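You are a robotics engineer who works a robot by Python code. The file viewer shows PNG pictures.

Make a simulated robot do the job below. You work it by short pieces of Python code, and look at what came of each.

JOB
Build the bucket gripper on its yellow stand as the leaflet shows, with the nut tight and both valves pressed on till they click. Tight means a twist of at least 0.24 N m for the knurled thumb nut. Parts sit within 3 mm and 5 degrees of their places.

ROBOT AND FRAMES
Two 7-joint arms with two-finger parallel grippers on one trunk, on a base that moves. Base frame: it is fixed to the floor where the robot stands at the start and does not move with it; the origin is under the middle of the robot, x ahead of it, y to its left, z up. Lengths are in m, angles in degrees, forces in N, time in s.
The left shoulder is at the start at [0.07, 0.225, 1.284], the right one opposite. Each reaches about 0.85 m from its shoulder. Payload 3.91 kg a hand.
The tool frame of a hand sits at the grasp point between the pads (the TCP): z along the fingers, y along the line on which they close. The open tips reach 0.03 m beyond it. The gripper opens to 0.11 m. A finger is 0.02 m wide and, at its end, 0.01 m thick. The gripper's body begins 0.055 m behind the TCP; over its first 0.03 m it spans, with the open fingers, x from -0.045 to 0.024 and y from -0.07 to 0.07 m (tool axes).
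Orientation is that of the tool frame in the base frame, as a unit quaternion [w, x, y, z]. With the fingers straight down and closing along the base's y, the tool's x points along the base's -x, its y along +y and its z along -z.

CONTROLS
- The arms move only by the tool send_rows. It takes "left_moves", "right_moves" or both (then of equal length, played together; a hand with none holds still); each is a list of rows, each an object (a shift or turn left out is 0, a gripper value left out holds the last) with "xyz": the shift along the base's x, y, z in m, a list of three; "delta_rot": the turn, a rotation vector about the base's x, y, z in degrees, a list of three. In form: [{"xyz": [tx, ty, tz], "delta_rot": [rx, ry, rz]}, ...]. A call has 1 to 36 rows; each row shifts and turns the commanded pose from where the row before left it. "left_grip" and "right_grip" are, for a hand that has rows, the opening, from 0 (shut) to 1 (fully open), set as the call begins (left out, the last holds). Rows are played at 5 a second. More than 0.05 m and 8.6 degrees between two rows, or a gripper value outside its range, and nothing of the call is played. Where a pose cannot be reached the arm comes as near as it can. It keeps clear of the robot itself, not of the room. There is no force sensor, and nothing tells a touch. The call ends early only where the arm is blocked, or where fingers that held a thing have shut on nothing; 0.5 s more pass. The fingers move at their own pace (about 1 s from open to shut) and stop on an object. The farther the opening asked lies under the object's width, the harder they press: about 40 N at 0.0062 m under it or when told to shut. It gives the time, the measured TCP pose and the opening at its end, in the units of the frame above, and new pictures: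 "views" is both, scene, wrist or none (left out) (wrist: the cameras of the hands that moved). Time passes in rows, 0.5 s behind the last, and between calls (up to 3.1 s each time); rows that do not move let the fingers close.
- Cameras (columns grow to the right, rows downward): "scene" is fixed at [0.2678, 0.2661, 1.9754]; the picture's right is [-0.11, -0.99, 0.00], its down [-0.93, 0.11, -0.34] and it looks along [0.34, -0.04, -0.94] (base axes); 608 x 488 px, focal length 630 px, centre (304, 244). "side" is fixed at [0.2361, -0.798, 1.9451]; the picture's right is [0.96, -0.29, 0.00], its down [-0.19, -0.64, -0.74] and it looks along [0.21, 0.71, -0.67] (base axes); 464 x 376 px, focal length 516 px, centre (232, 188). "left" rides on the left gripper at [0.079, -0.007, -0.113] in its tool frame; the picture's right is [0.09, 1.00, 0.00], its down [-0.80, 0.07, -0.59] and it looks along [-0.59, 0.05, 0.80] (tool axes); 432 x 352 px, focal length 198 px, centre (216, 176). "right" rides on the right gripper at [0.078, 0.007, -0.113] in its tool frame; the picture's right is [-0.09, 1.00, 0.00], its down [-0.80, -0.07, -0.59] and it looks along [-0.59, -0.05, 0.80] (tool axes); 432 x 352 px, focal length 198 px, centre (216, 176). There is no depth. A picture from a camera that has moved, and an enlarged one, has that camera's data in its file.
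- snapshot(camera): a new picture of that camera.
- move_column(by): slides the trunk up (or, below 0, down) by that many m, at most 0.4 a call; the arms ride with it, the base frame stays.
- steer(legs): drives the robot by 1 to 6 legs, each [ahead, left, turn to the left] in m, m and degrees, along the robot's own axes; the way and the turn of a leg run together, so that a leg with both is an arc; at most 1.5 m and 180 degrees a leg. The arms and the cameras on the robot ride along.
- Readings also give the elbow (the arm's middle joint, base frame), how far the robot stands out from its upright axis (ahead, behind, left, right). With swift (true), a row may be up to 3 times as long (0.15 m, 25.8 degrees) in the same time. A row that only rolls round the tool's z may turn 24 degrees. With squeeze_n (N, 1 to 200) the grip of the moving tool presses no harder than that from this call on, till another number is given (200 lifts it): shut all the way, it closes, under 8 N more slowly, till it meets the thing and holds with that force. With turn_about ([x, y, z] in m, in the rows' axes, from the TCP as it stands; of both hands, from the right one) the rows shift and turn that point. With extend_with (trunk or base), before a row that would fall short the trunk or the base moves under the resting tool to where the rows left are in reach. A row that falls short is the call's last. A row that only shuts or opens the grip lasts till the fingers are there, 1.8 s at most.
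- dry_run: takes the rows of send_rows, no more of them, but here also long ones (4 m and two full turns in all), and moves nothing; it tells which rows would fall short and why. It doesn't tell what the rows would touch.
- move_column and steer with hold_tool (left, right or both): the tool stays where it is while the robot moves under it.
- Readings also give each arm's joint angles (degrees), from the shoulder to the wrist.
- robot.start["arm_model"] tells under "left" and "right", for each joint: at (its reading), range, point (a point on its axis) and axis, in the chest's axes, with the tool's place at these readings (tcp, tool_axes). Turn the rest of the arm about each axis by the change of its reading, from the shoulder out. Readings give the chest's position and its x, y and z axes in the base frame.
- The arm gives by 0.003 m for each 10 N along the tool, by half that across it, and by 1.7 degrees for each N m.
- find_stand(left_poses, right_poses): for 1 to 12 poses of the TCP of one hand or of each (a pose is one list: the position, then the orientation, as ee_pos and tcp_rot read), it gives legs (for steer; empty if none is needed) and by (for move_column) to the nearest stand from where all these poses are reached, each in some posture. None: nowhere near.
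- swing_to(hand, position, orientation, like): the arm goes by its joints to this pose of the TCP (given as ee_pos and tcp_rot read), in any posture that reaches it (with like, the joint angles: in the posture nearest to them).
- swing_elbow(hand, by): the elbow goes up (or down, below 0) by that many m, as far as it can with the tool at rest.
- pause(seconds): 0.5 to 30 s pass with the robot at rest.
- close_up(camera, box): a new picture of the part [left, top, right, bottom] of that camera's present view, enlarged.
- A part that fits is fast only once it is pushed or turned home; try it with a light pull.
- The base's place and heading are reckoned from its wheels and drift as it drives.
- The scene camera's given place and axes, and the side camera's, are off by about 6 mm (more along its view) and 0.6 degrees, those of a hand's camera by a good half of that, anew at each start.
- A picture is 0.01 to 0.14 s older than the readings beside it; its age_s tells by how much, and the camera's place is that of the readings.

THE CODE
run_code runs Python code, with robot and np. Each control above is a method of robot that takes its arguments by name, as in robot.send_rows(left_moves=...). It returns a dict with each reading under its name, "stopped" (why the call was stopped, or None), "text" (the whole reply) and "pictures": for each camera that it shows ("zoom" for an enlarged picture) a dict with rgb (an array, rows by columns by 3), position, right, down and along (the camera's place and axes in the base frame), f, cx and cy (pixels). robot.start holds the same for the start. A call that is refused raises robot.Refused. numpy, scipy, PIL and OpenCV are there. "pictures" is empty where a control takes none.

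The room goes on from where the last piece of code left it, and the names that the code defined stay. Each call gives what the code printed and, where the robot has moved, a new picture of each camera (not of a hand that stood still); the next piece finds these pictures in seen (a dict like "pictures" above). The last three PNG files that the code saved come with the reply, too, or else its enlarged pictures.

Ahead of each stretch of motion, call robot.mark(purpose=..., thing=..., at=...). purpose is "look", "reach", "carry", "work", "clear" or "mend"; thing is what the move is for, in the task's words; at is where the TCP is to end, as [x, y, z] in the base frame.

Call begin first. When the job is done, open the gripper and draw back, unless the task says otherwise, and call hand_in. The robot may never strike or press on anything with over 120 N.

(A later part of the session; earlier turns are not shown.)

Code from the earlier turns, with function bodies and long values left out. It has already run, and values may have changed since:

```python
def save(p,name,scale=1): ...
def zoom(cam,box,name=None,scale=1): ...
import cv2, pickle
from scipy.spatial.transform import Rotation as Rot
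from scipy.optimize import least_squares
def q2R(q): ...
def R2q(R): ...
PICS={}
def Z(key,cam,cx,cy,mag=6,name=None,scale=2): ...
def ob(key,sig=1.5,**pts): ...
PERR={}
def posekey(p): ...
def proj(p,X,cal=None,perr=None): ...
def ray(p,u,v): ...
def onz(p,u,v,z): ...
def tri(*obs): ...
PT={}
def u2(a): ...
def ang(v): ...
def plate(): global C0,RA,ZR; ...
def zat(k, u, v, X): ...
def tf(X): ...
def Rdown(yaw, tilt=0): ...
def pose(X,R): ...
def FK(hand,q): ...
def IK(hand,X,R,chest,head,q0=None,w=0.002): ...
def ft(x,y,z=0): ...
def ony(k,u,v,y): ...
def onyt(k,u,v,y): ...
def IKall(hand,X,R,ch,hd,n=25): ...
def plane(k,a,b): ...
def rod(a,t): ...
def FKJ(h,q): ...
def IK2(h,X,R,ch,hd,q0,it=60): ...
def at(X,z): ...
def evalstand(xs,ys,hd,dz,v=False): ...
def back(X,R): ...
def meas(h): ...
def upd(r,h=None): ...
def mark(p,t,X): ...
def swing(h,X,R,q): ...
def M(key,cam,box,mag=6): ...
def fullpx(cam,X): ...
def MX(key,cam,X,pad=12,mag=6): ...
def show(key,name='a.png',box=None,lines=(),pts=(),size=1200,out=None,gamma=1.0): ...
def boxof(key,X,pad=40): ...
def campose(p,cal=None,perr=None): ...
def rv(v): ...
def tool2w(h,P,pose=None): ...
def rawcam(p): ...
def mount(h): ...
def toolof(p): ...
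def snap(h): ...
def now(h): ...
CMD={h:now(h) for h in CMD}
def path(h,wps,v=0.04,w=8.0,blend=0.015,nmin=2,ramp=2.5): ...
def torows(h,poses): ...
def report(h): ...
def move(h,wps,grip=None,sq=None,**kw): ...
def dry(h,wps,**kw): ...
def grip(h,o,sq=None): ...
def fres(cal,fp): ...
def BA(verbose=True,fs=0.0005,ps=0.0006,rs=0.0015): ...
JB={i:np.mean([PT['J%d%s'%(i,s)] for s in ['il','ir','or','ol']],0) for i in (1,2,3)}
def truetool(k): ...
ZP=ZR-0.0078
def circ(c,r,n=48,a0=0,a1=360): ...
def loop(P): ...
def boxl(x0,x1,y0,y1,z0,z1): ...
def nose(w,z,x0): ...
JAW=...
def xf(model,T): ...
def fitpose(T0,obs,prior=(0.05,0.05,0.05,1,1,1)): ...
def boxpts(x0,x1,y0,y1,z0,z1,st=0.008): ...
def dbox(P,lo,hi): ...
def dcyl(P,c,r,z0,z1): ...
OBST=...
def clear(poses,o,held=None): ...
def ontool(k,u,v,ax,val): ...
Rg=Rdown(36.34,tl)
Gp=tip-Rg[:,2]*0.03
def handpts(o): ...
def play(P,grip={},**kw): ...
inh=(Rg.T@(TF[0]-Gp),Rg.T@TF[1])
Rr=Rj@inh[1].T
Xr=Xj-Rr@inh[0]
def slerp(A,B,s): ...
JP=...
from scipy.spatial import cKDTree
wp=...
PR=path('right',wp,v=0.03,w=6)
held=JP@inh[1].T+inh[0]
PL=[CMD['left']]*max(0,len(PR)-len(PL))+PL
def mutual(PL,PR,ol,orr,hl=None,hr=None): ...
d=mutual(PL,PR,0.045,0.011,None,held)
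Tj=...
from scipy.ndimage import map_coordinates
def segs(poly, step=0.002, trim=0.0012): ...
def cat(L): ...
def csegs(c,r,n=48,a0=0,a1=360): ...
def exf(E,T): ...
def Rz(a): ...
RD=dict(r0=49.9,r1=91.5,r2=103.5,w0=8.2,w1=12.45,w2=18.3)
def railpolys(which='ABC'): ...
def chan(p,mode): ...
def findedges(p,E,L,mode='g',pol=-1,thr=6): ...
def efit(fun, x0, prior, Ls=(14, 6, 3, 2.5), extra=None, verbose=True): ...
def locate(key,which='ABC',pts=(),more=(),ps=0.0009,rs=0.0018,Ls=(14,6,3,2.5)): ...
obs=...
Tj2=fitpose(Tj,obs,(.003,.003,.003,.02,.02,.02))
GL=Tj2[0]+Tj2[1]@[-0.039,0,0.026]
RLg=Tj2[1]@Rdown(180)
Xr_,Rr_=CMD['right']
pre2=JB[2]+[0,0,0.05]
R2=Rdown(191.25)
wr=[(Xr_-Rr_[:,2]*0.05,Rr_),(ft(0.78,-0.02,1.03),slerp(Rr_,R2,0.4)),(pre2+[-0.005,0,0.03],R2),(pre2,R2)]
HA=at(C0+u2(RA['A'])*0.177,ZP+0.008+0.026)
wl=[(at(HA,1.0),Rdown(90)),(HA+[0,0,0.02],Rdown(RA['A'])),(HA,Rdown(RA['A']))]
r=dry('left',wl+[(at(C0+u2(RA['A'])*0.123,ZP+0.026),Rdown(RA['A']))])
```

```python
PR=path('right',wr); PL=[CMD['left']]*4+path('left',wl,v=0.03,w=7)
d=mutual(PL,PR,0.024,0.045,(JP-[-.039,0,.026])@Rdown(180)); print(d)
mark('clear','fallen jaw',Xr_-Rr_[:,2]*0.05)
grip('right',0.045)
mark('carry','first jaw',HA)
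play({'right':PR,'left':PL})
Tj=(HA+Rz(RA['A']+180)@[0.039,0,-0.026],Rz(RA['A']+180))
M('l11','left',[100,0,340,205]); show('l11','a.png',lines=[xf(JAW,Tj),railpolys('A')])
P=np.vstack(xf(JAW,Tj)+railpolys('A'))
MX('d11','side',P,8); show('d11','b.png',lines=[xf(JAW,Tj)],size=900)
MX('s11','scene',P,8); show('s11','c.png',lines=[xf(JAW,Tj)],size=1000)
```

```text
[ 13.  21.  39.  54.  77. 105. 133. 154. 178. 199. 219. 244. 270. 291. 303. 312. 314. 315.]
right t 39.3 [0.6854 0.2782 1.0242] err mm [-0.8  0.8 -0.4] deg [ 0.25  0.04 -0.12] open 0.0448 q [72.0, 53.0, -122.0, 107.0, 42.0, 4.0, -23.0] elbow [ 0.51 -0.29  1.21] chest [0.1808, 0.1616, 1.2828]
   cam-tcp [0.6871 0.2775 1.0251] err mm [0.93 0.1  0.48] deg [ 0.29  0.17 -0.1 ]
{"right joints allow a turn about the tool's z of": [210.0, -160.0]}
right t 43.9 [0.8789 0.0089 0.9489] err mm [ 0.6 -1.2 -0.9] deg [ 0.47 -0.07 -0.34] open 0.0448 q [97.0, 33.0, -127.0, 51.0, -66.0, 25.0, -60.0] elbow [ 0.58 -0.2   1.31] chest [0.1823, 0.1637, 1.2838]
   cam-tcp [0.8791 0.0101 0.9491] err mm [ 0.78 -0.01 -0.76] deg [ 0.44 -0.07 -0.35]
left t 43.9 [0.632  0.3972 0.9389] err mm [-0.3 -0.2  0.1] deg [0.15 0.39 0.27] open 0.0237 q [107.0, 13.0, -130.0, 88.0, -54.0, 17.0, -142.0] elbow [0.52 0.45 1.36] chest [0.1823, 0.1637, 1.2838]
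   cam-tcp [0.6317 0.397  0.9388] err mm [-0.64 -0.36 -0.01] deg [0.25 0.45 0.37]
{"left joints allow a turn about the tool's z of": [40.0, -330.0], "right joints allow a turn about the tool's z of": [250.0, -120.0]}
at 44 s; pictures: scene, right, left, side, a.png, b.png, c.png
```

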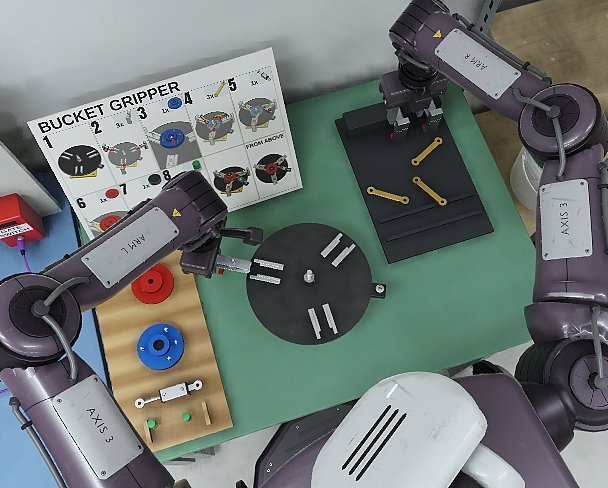

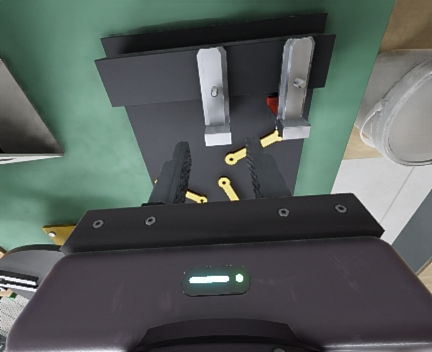

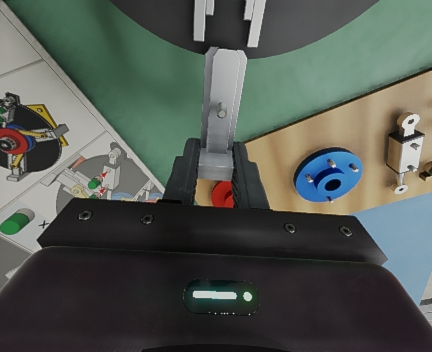

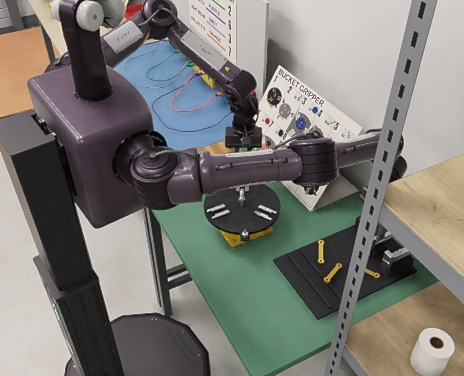

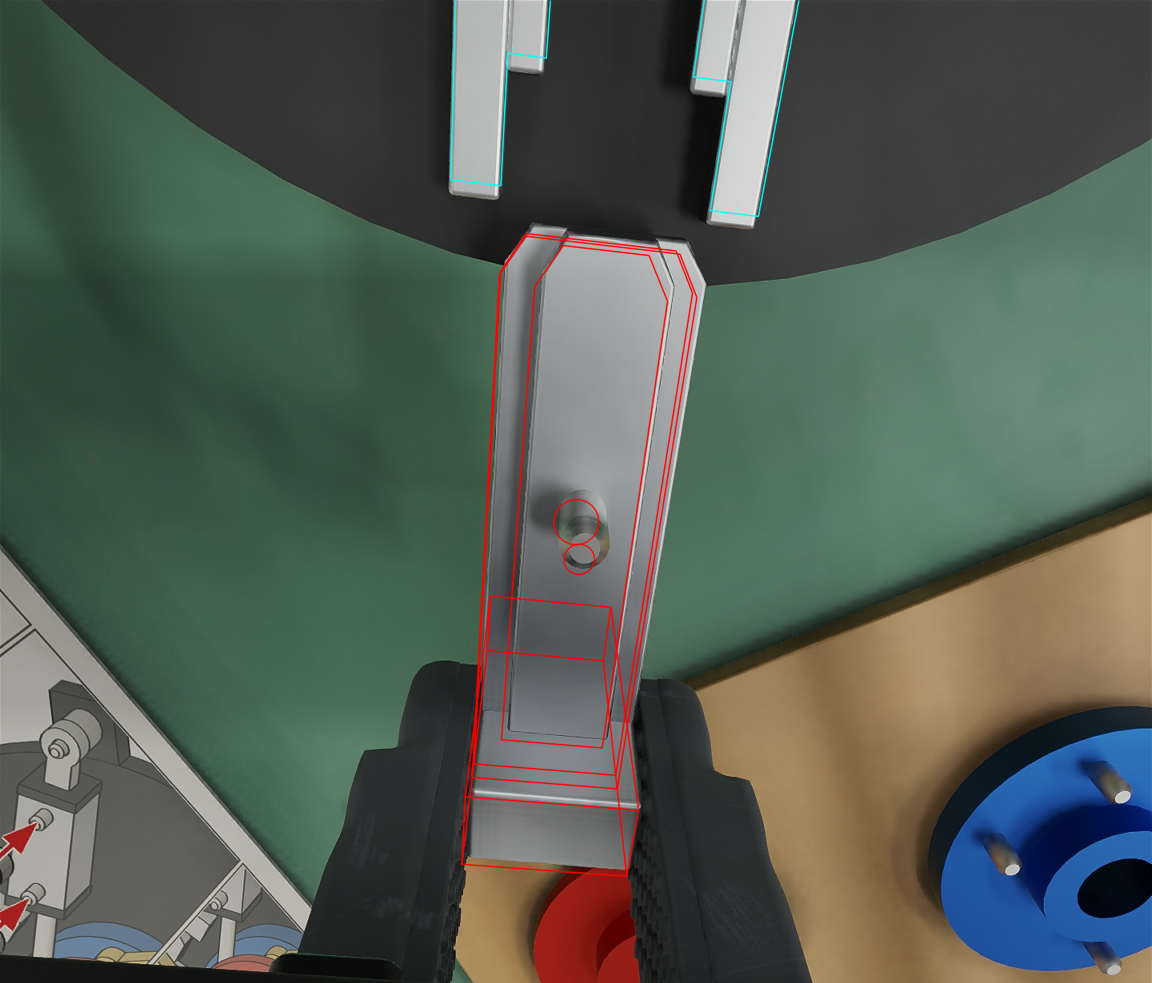

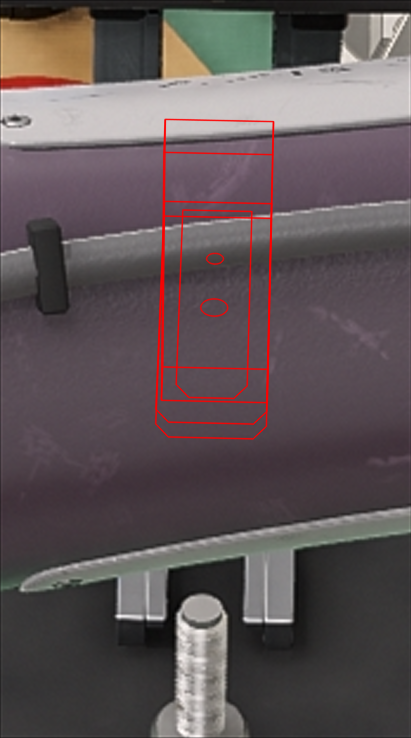

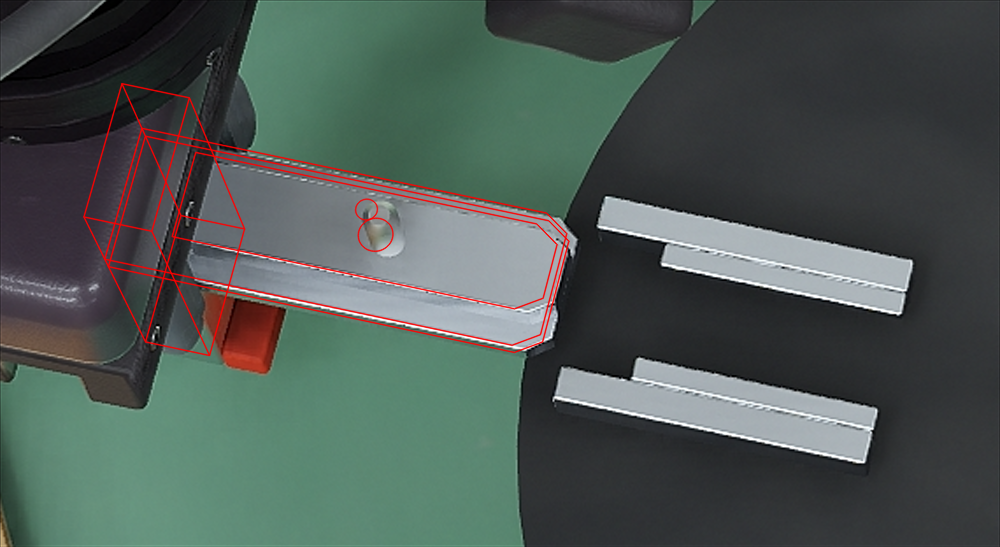

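```python
locate('l11','A',[('l11_',PT['bp2'],(1122,795)),('l11_',PT['bp1'],(1011,868)),('l11_',PT['bp0'],(1113,969))],Ls=(22,10,5,3))
FL=segs(np.array([[-22,-11.9,4],[25.9,-11.9,4],[30.1,-9.1,4],[30.1,9.1,4],[25.9,11.9,4],[-22,11.9,4]])/1000)
def fitobj(T0,edges,obs,prior=(.003,.003,.003,.01,.01,.02),Ls=(6,3,2.5)):
    def T(x): return (T0[0]+x[:3],rv(x[3:])@T0[1])
    def fun(x): return [(k,exf(E,T(x)),mo,po,th) for k,E,mo,po,th in edges]
    ex=(lambda x:np.concatenate([(proj(k,T(x)[1]@(np.array(P)/1000)+T(x)[0])-uv)/1.2 for k,P,uv in obs])) if obs else None
    x=efit(fun,np.zeros(6),np.array(prior),Ls,extra=ex)
    if obs: print('  res',(ex(x)*1.2).round(0))
    print('  sd',(efit.sd[:3]*1000).round(2),np.degrees(efit.sd[3:]).round(2)); return T(x)
obs=[('l11_',(0,0,25),(584,548)),('l11_',(25.9,11.9,4.2),(505,261)),('l11_',(30.1,9.1,4.2),(532,224)),('l11_',(30.1,-9.1,4.2),(688,241)),('l11_',(25.9,-11.9,4.2),(706,286)),('l11_',(-33.2,11.8,27.4),(471,790)),('l11_',(-33.2,-11.8,27.4),(641,805)),('l11_',(-44.8,11.8,27.4),(467,856)),('l11_',(-44.8,-11.8,27.4),(629,870)),('s11_',(0,0,25),(380,213))]
Tj=fitpose(Tj,obs,(.003,.003,.003,.01,.01,.02))
Tj=fitobj(Tj,[('l11',FL,'R',-1,5)],obs)
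def jawrep(T,a):
    R=Rz(RA[a]+180); v=R.T@(T[0]-at(C0,ZP)); e=np.degrees(Rot.from_matrix(R.T@T[1]).as_rotvec()); print('jaw pin r,lat,h mm',(v*[-1000,1000,1000]).round(2),'roll,pitch(nose down +),yaw',e.round(2))
jawrep(Tj,'A')
X,R=truetool('l11'); print('in hand',(R.T@(Tj[0]-X)*1000).round(1),np.degrees(Rot.from_matrix(Rdown(180)@R.T@Tj[1]).as_rotvec()).round(2))
show('l11','a.png',[450,0,1100,760],lines=[xf(JAW,Tj),railpolys('A')],out='_'); show('s11','b.png',lines=[xf(JAW,Tj),railpolys('A')],out='_')
rc=np.mean([np.linalg.norm((PT['bp%d'%i]-PT['bhub'])[:2]) for i in range(4)]); Lk=np.mean([np.linalg.norm(PT['K%sa'%k]-PT['K%sb'%k]) for k in '123']); Lc=np.linalg.norm(PT['eyeR']-PT['eyeB']); v=(PT['anchor']-C0)[:2]; ra=np.linalg.norm(v)
th2=ang(v)+np.degrees(np.arccos((ra**2+rc**2-Lc**2)/(2*ra*rc))); al=np.radians(th2+60-RA['B']); rj=rc*np.cos(al)+np.sqrt(Lk**2-(rc*np.sin(al))**2)
print(rc,Lk,Lc,ra,ang(v),th2,np.degrees(al),rj)
```

```text
edges [(21, 58, 0.22, 0.22), (19, 58, 0.23, 0.23)]
  located l11 [-0.56 -0.87  0.44] [-0.01  0.01 -0.06] sd [0.21 0.16 0.21]
  true-cmd mm [-1.14 -1.27  0.41] deg [0.24 0.46 0.31]
res [ 0.  1.  0.  1.  0. -1. -0.  0. -1. -1. -2. -1.  1. -1. -2.  1.  1.  0. -1.  2.]
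  edges [(50, 58, -0.65, 0.71)]
  res [-0.  2.  1.  1.  0. -1.  0. -0. -1. -1. -2. -1.  1. -1. -1.  1.  1.  1. -1.  1.]
  sd [0.04 0.07 0.15] [0.26 0.22 0.09]
jaw pin r,lat,h mm [135.52  -0.98   8.84] roll,pitch(nose down +),yaw [-0.91 -0.21  0.01]
in hand [39.9  0.3 25.5] [-0.4  -0.29 -0.3 ]
0.031008384423883248 0.06923145573613457 0.10539678719380259 0.12480747964102351 -103.80725382715792 -58.35705669770765 50.473545682215125 0.0847035420269593
at 44 s; pictures: a.png, b.png
```

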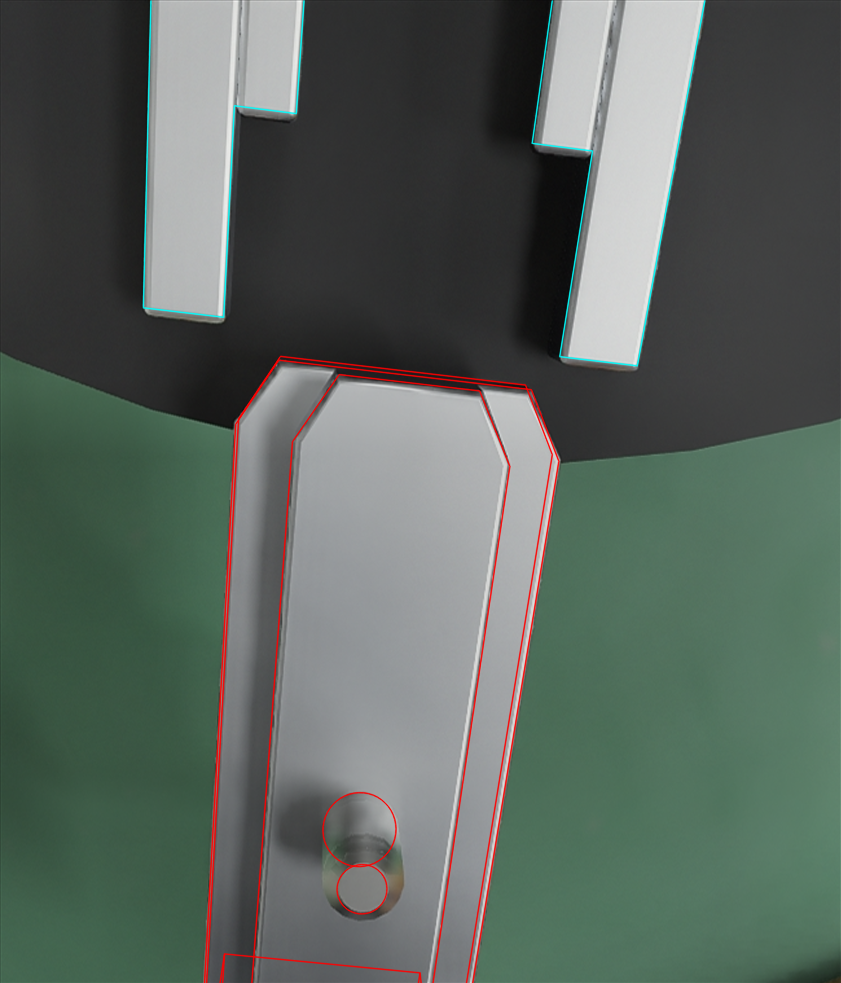

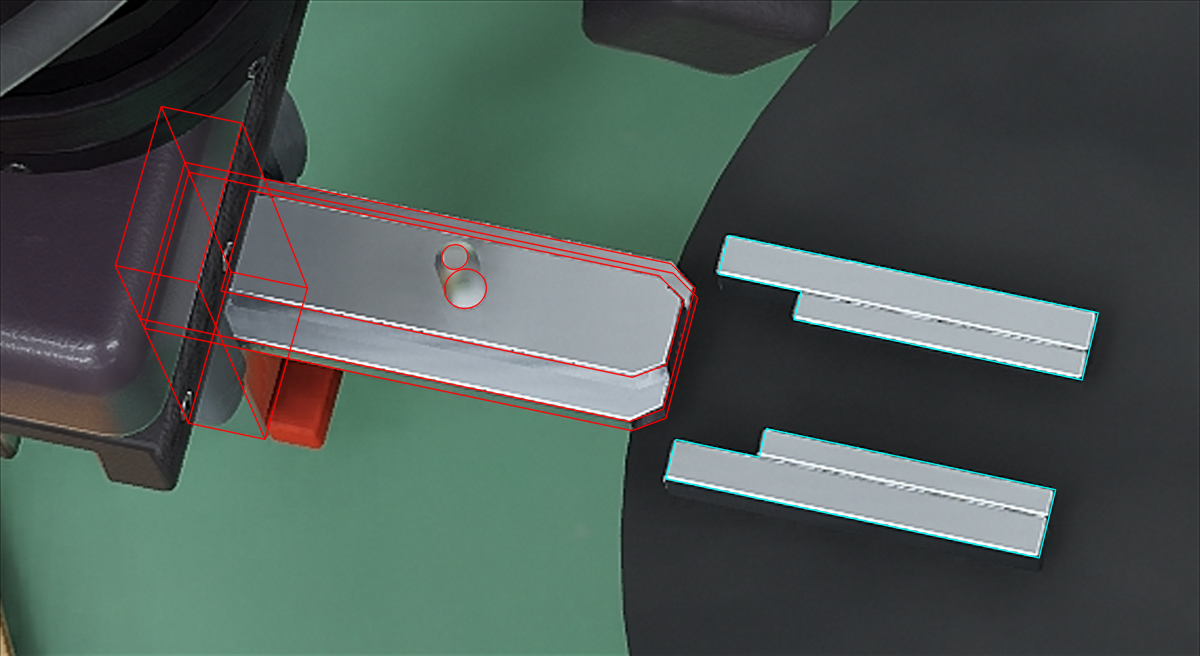

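```python
RJ=0.0848
def objto(h,Tnow,Tdes,kr=1.0):
    X,R=CMD[h]; dR=rv(Rot.from_matrix(Tdes[1]@Tnow[1].T).as_rotvec()*kr); return (Tdes[0]+dR@(X-Tnow[0]),dR@R)
def jawpose(a,r,h,lat=0): return (at(C0+u2(RA[a])*r+u2(RA[a]-90)*lat,ZP+h),Rz(RA[a]+180))
wp=[objto('left',Tj,jawpose('A',r,h),0.75) for r,h in ((0.1358,-0.0004),(0.118,-0.0003),(RJ,0.0002))]
mark('work','first jaw',wp[-1][0])
move('left',wp,v=0.008,blend=0)
Tj=jawpose('A',RJ,0)
M('l12','left',[100,0,340,205]); locate('l12','A',Ls=(22,10,5,3)); show('l12','a.png',lines=[xf(JAW,Tj),railpolys('A')])
P=np.vstack(xf(JAW,Tj)+railpolys('A'))
MX('s12','scene',P,8); show('s12','c.png',lines=[xf(JAW,Tj)],size=1000)
```

```text
left t 46.2 [0.6157 0.3482 0.929 ] err mm [-0.9 -0.9 -1.3] deg [0.28 0.01 0.12] open 0.0237 q [105.0, 9.0, -127.0, 92.0, -55.0, 13.0, -135.0] elbow [0.53 0.43 1.35] chest [0.1822, 0.1635, 1.2838]
   cam-tcp [0.6155 0.3484 0.9302] err mm [-1.07 -0.69 -0.09] deg [0.2  0.06 0.1 ]
{"left joints allow a turn about the tool's z of": [50.0, -320.0]}
  edges [(42, 58, 0.23, 0.25), (43, 58, 0.29, 0.43)]
  located l12 [ 0.09 -0.65  0.19] [-0.02  0.   -0.02] sd [0.23 0.22 0.14]
  true-cmd mm [-0.96 -1.4   0.06] deg [0.17 0.07 0.07]
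at 46 s; pictures: scene, left, side, a.png, c.png
```

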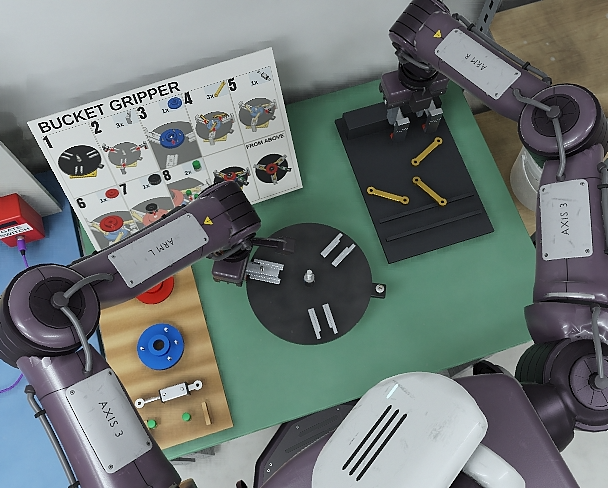

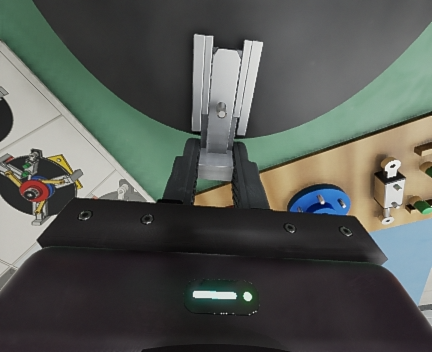

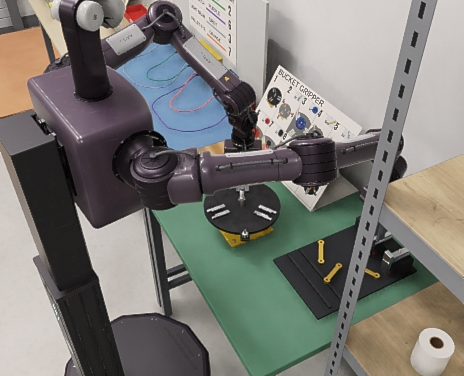

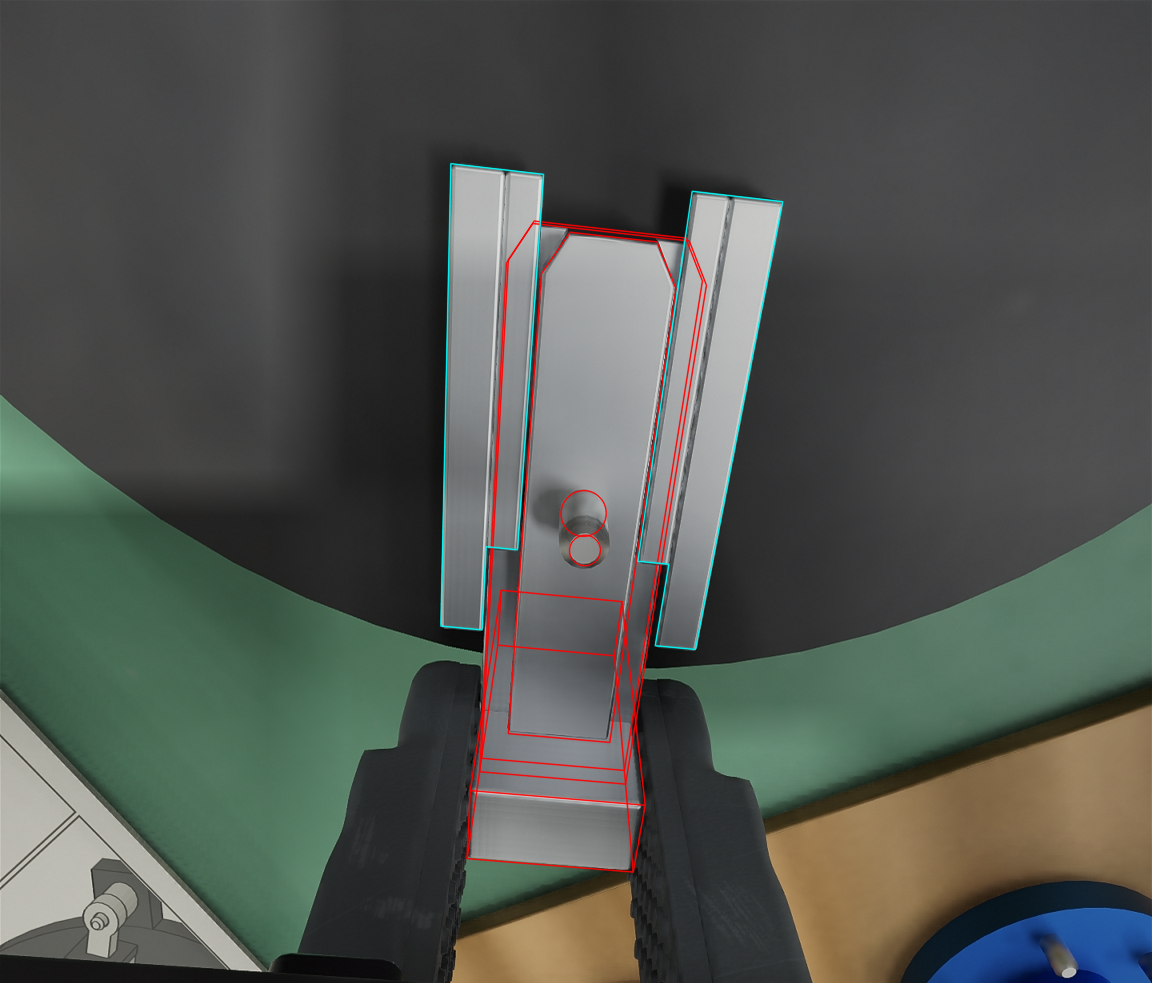

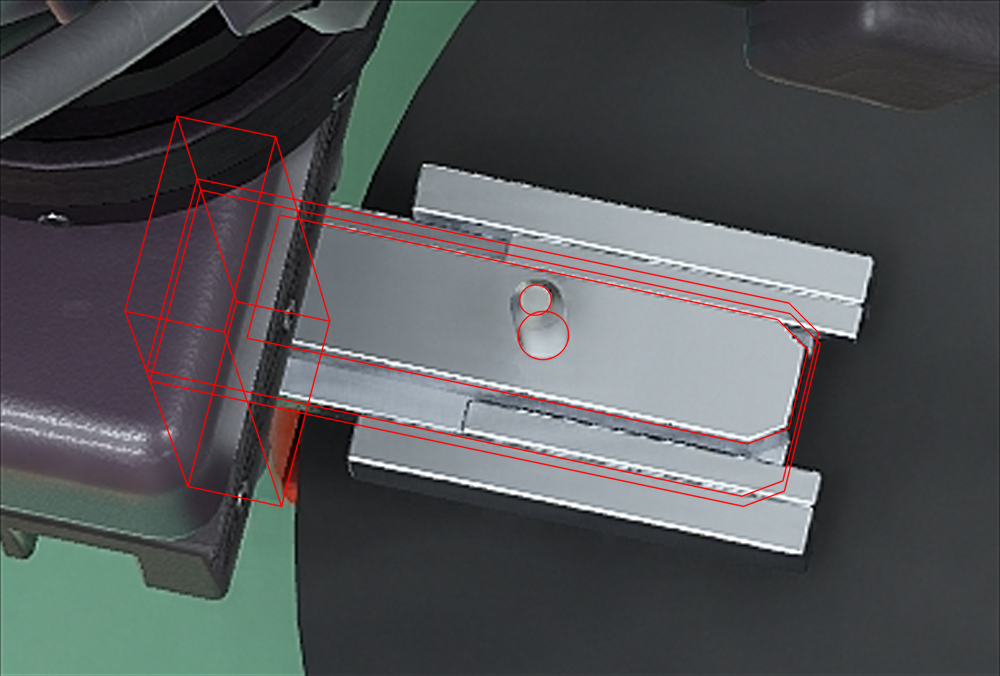

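```python
CMD['left']=(CMD['left'][0]+[-0.001,-0.0013,0.0002],CMD['left'][1])
BYAW=np.mean([(ang(PT['bp%d'%i]-PT['bhub'])+d)%360 for i,d in ((0,0),(1,120),(2,180),(3,240))]); print(BYAW,PT['bhub'])
HB=PT['bhub']+[0,0,0.065]
XA,RA_=CMD['left']
wl=[(XA+[0,0,0.055],RA_),(HB+[0.02,-0.03,0.05],Rdown(BYAW)),(HB,Rdown(BYAW))]
G2=at(JB[2],JB[2][2]-0.0274+0.026)
mark('clear','first jaw',XA+[0,0,0.055])
grip('left',0.046)
mark('reach','second jaw',G2)
PL=path('left',wl); PR=path('right',[(G2,R2)],v=0.02)
play({'left':PL,'right':[CMD['right']]*(len(PL)-len(PR))+PR})
grip('right',0)
M('r13','right',[140,0,330,205]); show('r13','a.png',pts=[PT[n] for n in ('J2p','J3p','K3a')],size=800)
HC=at(C0+u2(RA['C'])*0.178,ZP+0.008+0.026)
wr=[(G2+[0,0,0.05],R2),(ft(0.72,-0.11,0.975),R2),(ft(0.5,-0.09,0.975),R2),(ft(0.43,0.0,0.972),R2),(HC+[0,0,0.02],Rdown(RA['C'])),(HC,Rdown(RA['C']))]
JH=(JP-[-.039,0,.026])@Rdown(180)
clear(path('right',wr,v=0.01)[:-8],0.024,JH); r=dry('right',wr+[(at(C0+u2(RA['C'])*0.123,ZP+0.026),Rdown(RA['C']))])
```

```text
93.96134840303947 [0.5029 0.5108 0.8516]
left t 47.0 [0.6162 0.3491 0.9305] err mm [0.6 1.3 0. ] deg [0.22 0.1  0.12] open 0.0455 q [105.0, 9.0, -127.0, 92.0, -55.0, 13.0, -136.0] elbow [0.53 0.43 1.35] chest [0.1822, 0.1634, 1.2838]
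   cam-tcp [0.6149 0.3504 0.9299] err mm [-0.67  2.62 -0.57] deg [0.25 0.22 0.09]
{"left joints allow a turn about the tool's z of": [50.0, -320.0]}
left t 50.1 [0.5034 0.5116 0.9138] err mm [ 0.5  0.8 -2.8] deg [-0.32 -0.01  0.01] open 0.0455 q [101.0, 48.0, -124.0, 111.0, -63.0, -2.0, -136.0] elbow [0.42 0.6  1.31] chest [0.1822, 0.1636, 1.2845]
   cam-tcp [0.5032 0.5126 0.9163] err mm [ 0.31  1.72 -0.22] deg [-0.14  0.16 -0.05]
right t 50.1 [0.8786 0.0108 0.8984] err mm [ 0.3  0.7 -0. ] deg [ 0.35 -0.08 -0.35] open 0.0448 q [89.0, 31.0, -123.0, 44.0, -64.0, 23.0, -63.0] elbow [ 0.58 -0.19  1.27] chest [0.1822, 0.1636, 1.2845]
   cam-tcp [0.8776 0.009  0.8973] err mm [-0.77 -1.09 -1.13] deg [ 0.29  0.01 -0.36]
{"left joints allow a turn about the tool's z of": [40.0, -310.0], "right joints allow a turn about the tool's z of": [260.0, -120.0]}
right t 51.7 [0.8783 0.0111 0.8984] err mm [-0.  1. -0.] deg [0.23 0.02 0.  ] open 0.0237 q [89.0, 31.0, -123.0, 44.0, -64.0, 23.0, -63.0] elbow [ 0.58 -0.19  1.27] chest [0.1822, 0.1636, 1.2845]
   cam-tcp [0.8789 0.0102 0.8984] err mm [ 0.57  0.13 -0.02] deg [ 0.22  0.01 -0.03]
{"right joints allow a turn about the tool's z of": [270.0, -120.0]}
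fingers {'leaflet': 188, 'rack': 19, 'J2': 0, 'J3': 32, 'table': 51, 'wall': 146, 'shelf': 186, 'plate': 63, 'stud': 165, 'anchor': 65}
body {'leaflet': 162, 'rack': 83, 'J2': 56, 'J3': 56, 'table': 136, 'wall': 51, 'shelf': 152, 'plate': 114, 'stud': 126, 'anchor': 103}
held {'leaflet': 181, 'rack': 2, 'J2': -12, 'J3': 46, 'table': 11, 'wall': 87, 'shelf': 200, 'plate': 26, 'stud': 110, 'anchor': 33}
21 rows: right hand would fall short: row 13, 14, 15 (row 13: joint 4, 5 at its end (1 is at the shoulder); short by 0.038 m and 0.0 degrees; another posture of the arm reaches the last pose; with extend_with the robot looks for a place from which the rows are in reach)
at 52 s; pictures: scene, right, left, side, a.png
```

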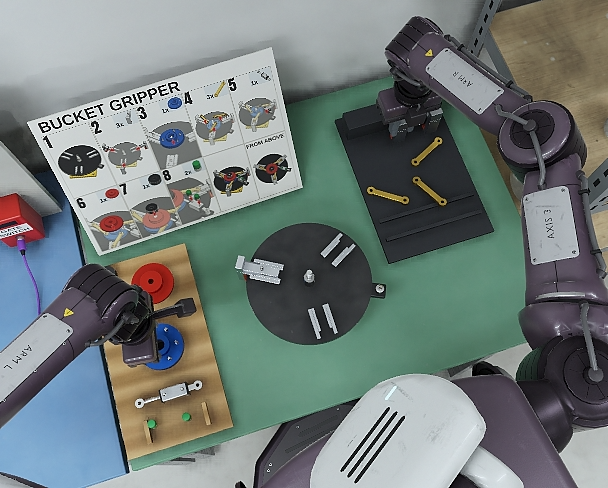

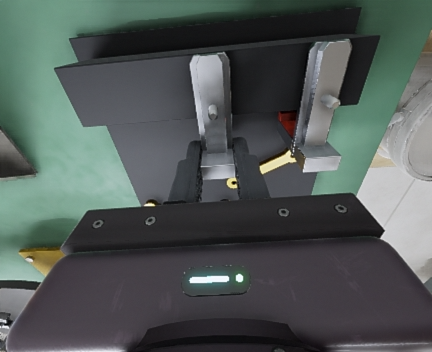

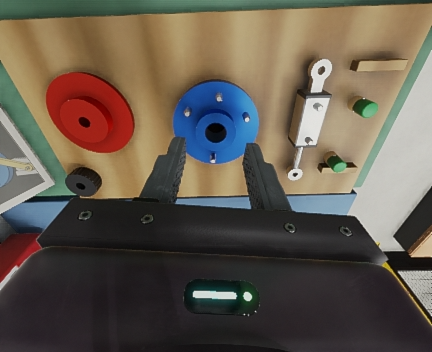

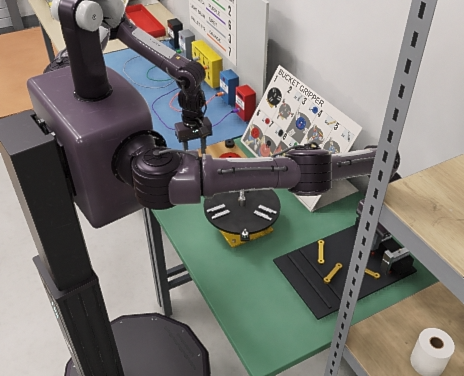

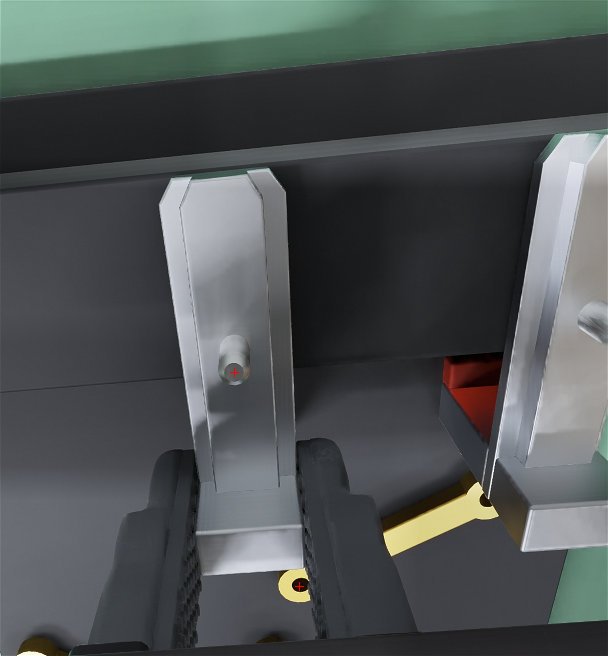

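```python
wr=[(G2+[0,0,0.05],R2),(ft(0.72,-0.10,0.99),R2),(ft(0.56,-0.035,1.01),R2),(ft(0.485,0.04,1.0),R2),(HC+[0,0,0.035],Rdown(RA['C'])),(HC,Rdown(RA['C']))]
clear(path('right',wr,v=0.01)[:-8],0.024,JH); r=dry('right',wr+[(at(C0+u2(RA['C'])*0.123,ZP+0.026),Rdown(RA['C']))],v=0.035)
def jawlook(k,a,r,h):
    Tj=jawpose(a,r,h)
    M('r'+k,'right',[100,0,340,205]); locate('r'+k,a,Ls=(22,10,5,3)); show('r'+k,'a.png',lines=[railpolys(a)],pts=[Tj[0]+[0,0,.025]])
    P=np.vstack(xf(JAW,Tj)+railpolys(a))
    MX('d'+k,'side',P,8); show('d'+k,'b.png',lines=[xf(JAW,Tj)],size=700)
    MX('s'+k,'scene',P,8); show('s'+k,'c.png',lines=[xf(JAW,Tj)],size=700)
    return Tj
if 'every row is in reach' in r['text']:
    mark('carry','second jaw',HC); move('right',wr,v=0.035)
    Tj=jawlook('14','C',0.139,0.008)
```

```text
fingers {'leaflet': 185, 'rack': 19, 'J2': 0, 'J3': 32, 'table': 52, 'wall': 146, 'shelf': 186, 'plate': 53, 'stud': 113, 'anchor': 46}
body {'leaflet': 161, 'rack': 84, 'J2': 57, 'J3': 57, 'table': 137, 'wall': 51, 'shelf': 152, 'plate': 127, 'stud': 124, 'anchor': 128}
held {'leaflet': 175, 'rack': 3, 'J2': -12, 'J3': 46, 'table': 12, 'wall': 87, 'shelf': 200, 'plate': 26, 'stud': 76, 'anchor': 7}
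22 rows: every row is in reach
right t 56.9 [0.4004 0.194  0.938 ] err mm [-0.2 -1.4 -0.8] deg [0.22 0.14 0.08] open 0.0237 q [96.0, 11.0, -115.0, 135.0, -68.0, -12.0, 38.0] elbow [ 0.6  -0.09  1.31] chest [0.1777, 0.1645, 1.2849]
   cam-tcp [0.4012 0.1943 0.9378] err mm [ 0.67 -1.08 -1.03] deg [0.25 0.15 0.1 ]
{"right joints allow a turn about the tool's z of": [130.0, -220.0]}
  edges [(16, 58, 0.22, 0.51), (14, 58, 0.29, 0.29)]
  located r14 [-0.28  0.42  1.04] [0.02 0.01 0.01] sd [0.25 0.25 0.26]
  true-cmd mm [ 0.38 -0.65  0.01] deg [0.27 0.16 0.11]
at 57 s; pictures: scene, right, side, a.png, b.png, c.png
```

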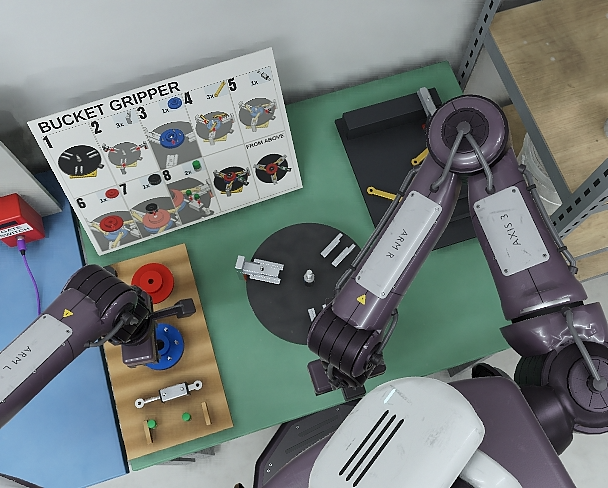

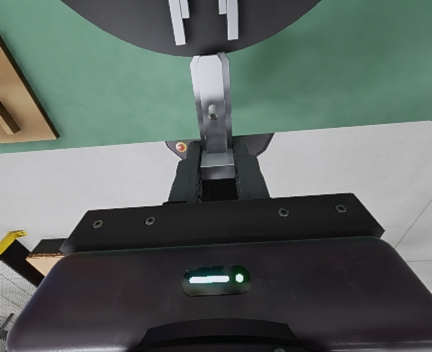

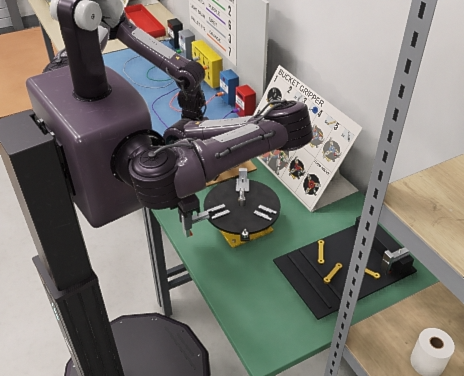

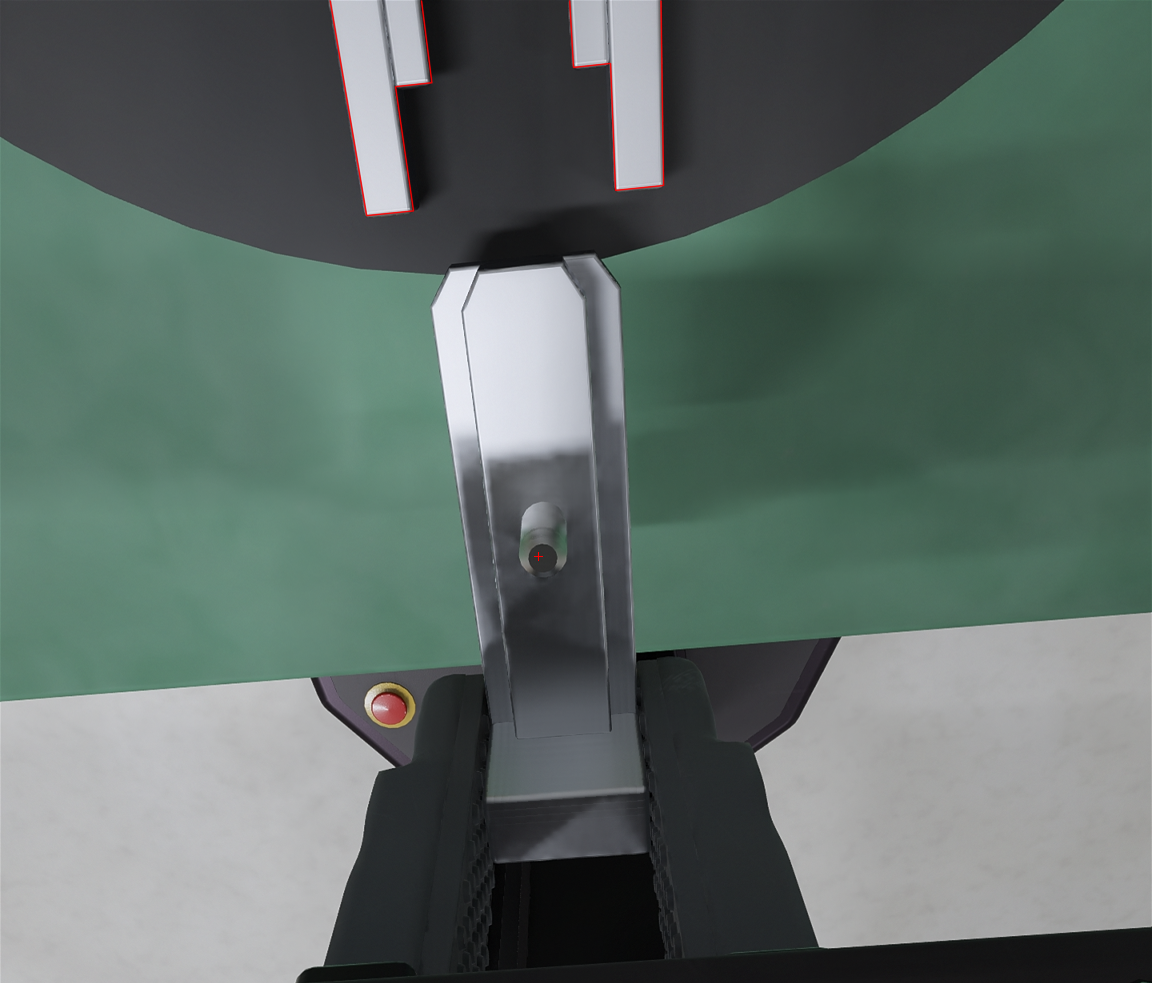

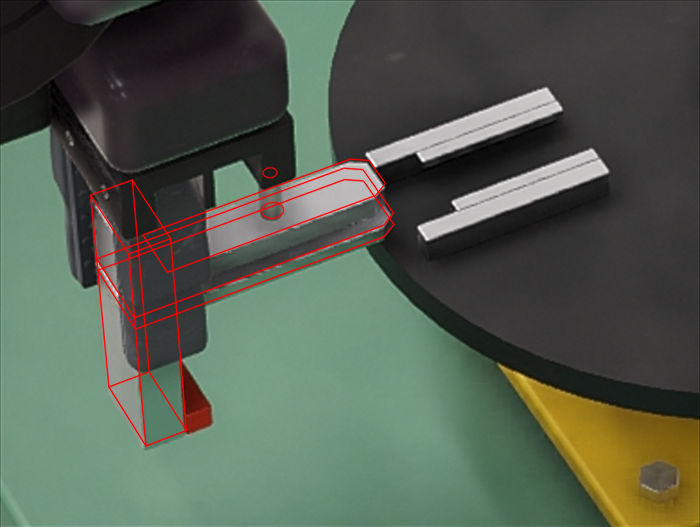

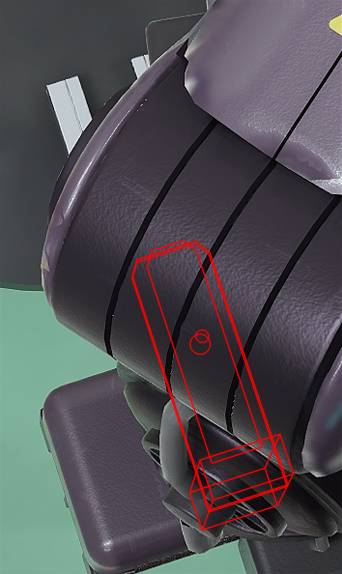

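```python
def jobs(k,uv): return [(k,P,u) for P,u in zip([(0,0,25),(25.9,11.9,4.2),(30.1,9.1,4.2),(30.1,-9.1,4.2),(25.9,-11.9,4.2),(-33.2,11.8,27.4),(-33.2,-11.8,27.4),(-44.8,11.8,27.4),(-44.8,-11.8,27.4)],uv)]
obs=jobs('r14_',[(542,558),(431,308),(450,267),(597,254),(622,288),(484,800),(646,790),(494,863),(650,853)])+[('d14_',(-44.8,-11.9,-44),(146,448))]
Tj=fitpose(Tj,obs,(.002,.002,.001,.005,.005,.02)); jawrep(Tj,'C')
wp=[objto('right',Tj,jawpose('C',r,h),0.75) for r,h in ((0.1362,0.002),(0.1355,-0.0004),(0.118,-0.0004),(RJ,0.0001))]
mark('work','second jaw',wp[-1][0])
move('right',wp,v=0.008,blend=0)
Tj=jawlook('15','C',RJ,0)
```

```text
res [ 1.  2.  1. -0. -1. -0. -0. -2. -1.  1. -1. -0.  2. -2. -1.  1. -0.  0. -1.  1.]
jaw pin r,lat,h mm [139.47  -0.61   7.87] roll,pitch(nose down +),yaw [-0.1   0.01  0.05]
right t 59.4 [0.4546 0.2053 0.9293] err mm [ 0.5 -1.3 -1.7] deg [0.15 0.02 0.12] open 0.0237 q [97.0, 17.0, -117.0, 128.0, -66.0, -10.0, 24.0] elbow [ 0.6  -0.12  1.31] chest [0.1779, 0.1646, 1.2849]
   cam-tcp [0.4555 0.2061 0.9306] err mm [ 1.43 -0.51 -0.46] deg [0.25 0.01 0.07]
{"right joints allow a turn about the tool's z of": [150.0, -210.0]}
  edges [(44, 58, -0.2, 0.37), (41, 58, 0.47, 0.66)]
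  located r15 [-0.1  -0.24  0.25] [ 0.01 -0.01  0.08] sd [0.23 0.24 0.2 ]
  true-cmd mm [ 1.36 -0.84 -0.24] deg [ 0.26 -0.01  0.16]
at 59 s; pictures: scene, right, side, a.png, b.png, c.png
```

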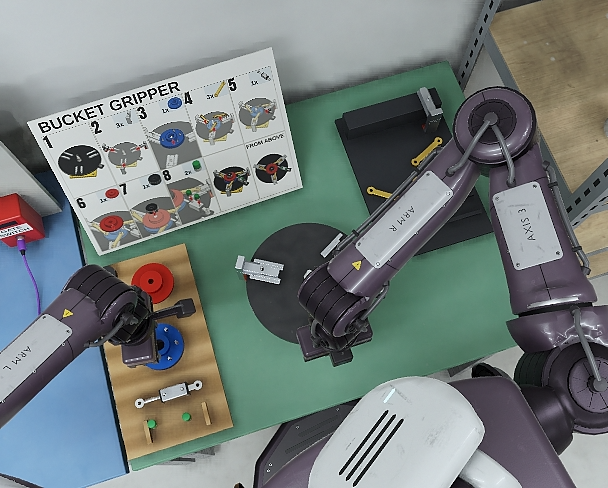

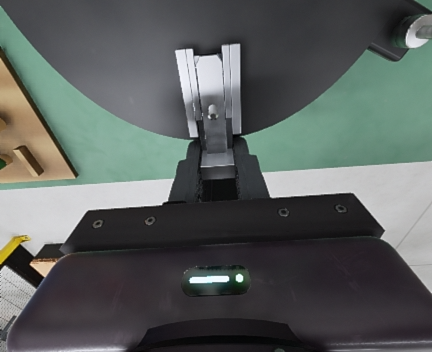

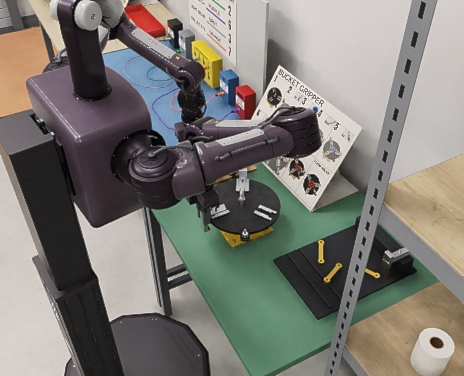

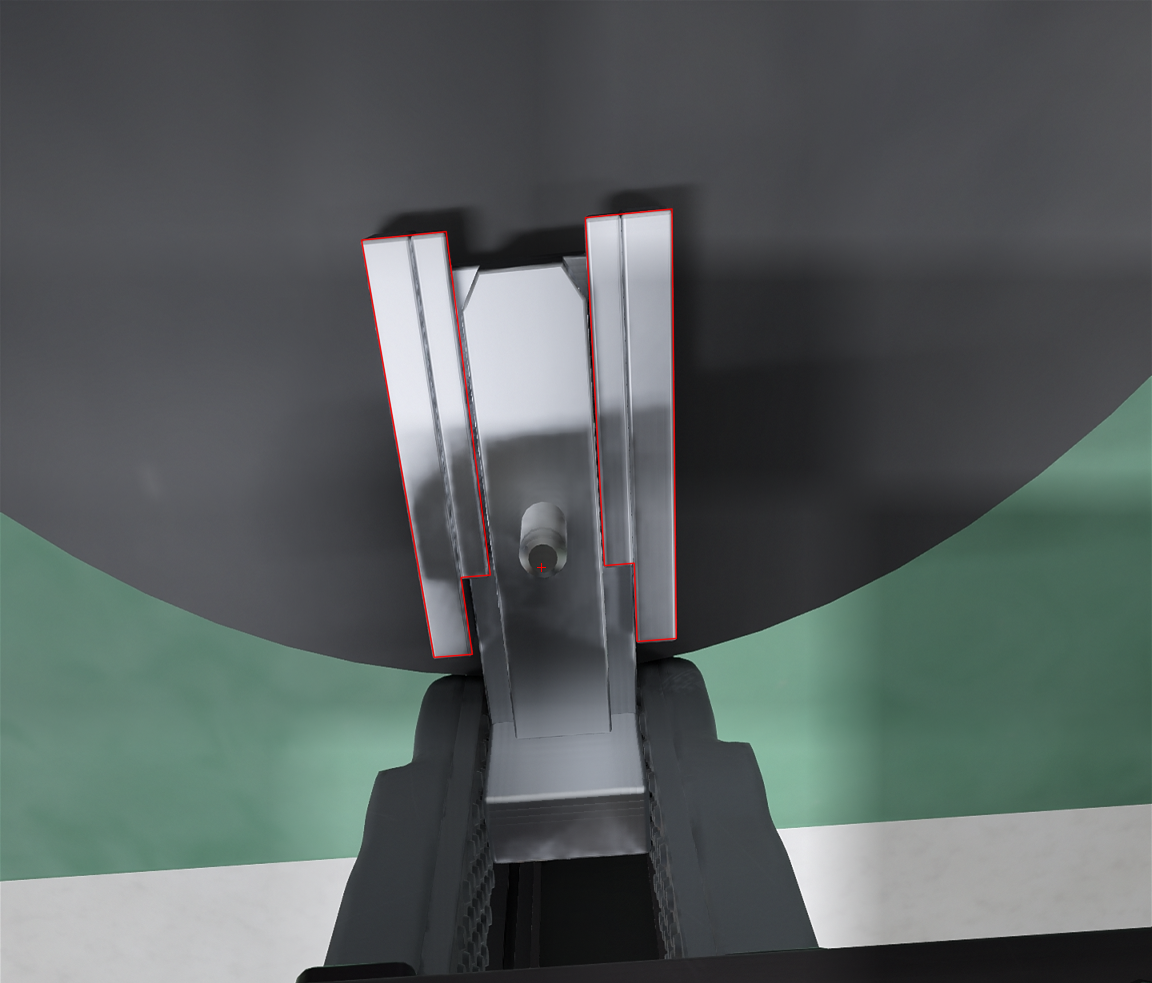

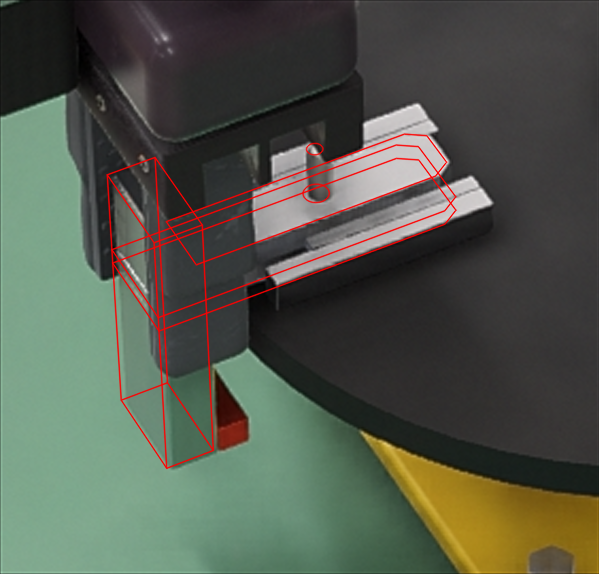

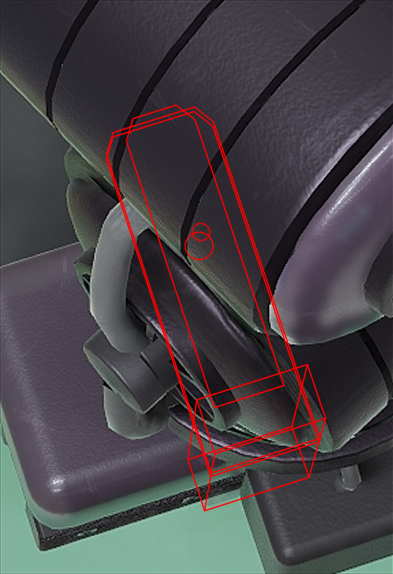

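```python
def pinrep(k,u,v,a):
    X=onz(k,u,v,ZP+0.025); w=X-C0; print(a,'pin r %.2f lat %.2f'%(w@u2(RA[a])*1000,w@u2(RA[a]-90)*1000)); return X
X=pinrep('r15_',542,558,'C'); pinrep('l12_',584,548,'A')
d=RJ-(X-C0)@u2(RA['C'])
tgt=(CMD['right'][0]+u2(RA['C'])*d,CMD['right'][1])
mark('work','second jaw',tgt[0]); move('right',[tgt],nmin=1)
M('r16','right',[160,30,270,160]); locate('r16','C',Ls=(22,10,5,3)); show('r16','a.png',lines=[railpolys('C')],pts=[Tj[0]+[0,0,.025]],size=950)
TA=jawpose('A',RJ,0); MX('s16','scene',np.vstack(xf(JAW,TA)),6); show('s16','b.png',lines=[xf(JAW,TA)],size=900)
```

```text
C pin r 83.61 lat -0.20
A pin r 84.50 lat 0.14
right t 60.0 [0.4525 0.2054 0.9306] err mm [-0.4 -0.9 -0.4] deg [0.04 0.01 0.12] open 0.0237 q [97.0, 17.0, -117.0, 128.0, -66.0, -9.0, 25.0] elbow [ 0.6  -0.12  1.31] chest [0.1779, 0.1644, 1.2849]
   cam-tcp [0.454  0.2076 0.9311] err mm [1.08 1.25 0.06] deg [0.14 0.01 0.11]
{"right joints allow a turn about the tool's z of": [150.0, -210.0]}
  edges [(36, 58, -0.14, 0.73), (34, 58, 0.19, 0.31)]
  located r16 [-0.09 -1.26  0.36] [-0.03 -0.01  0.04] sd [0.23 0.24 0.2 ]
  true-cmd mm [ 1.01 -0.11  0.43] deg [0.11 0.01 0.14]
at 60 s; pictures: scene, side, a.png, b.png
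```

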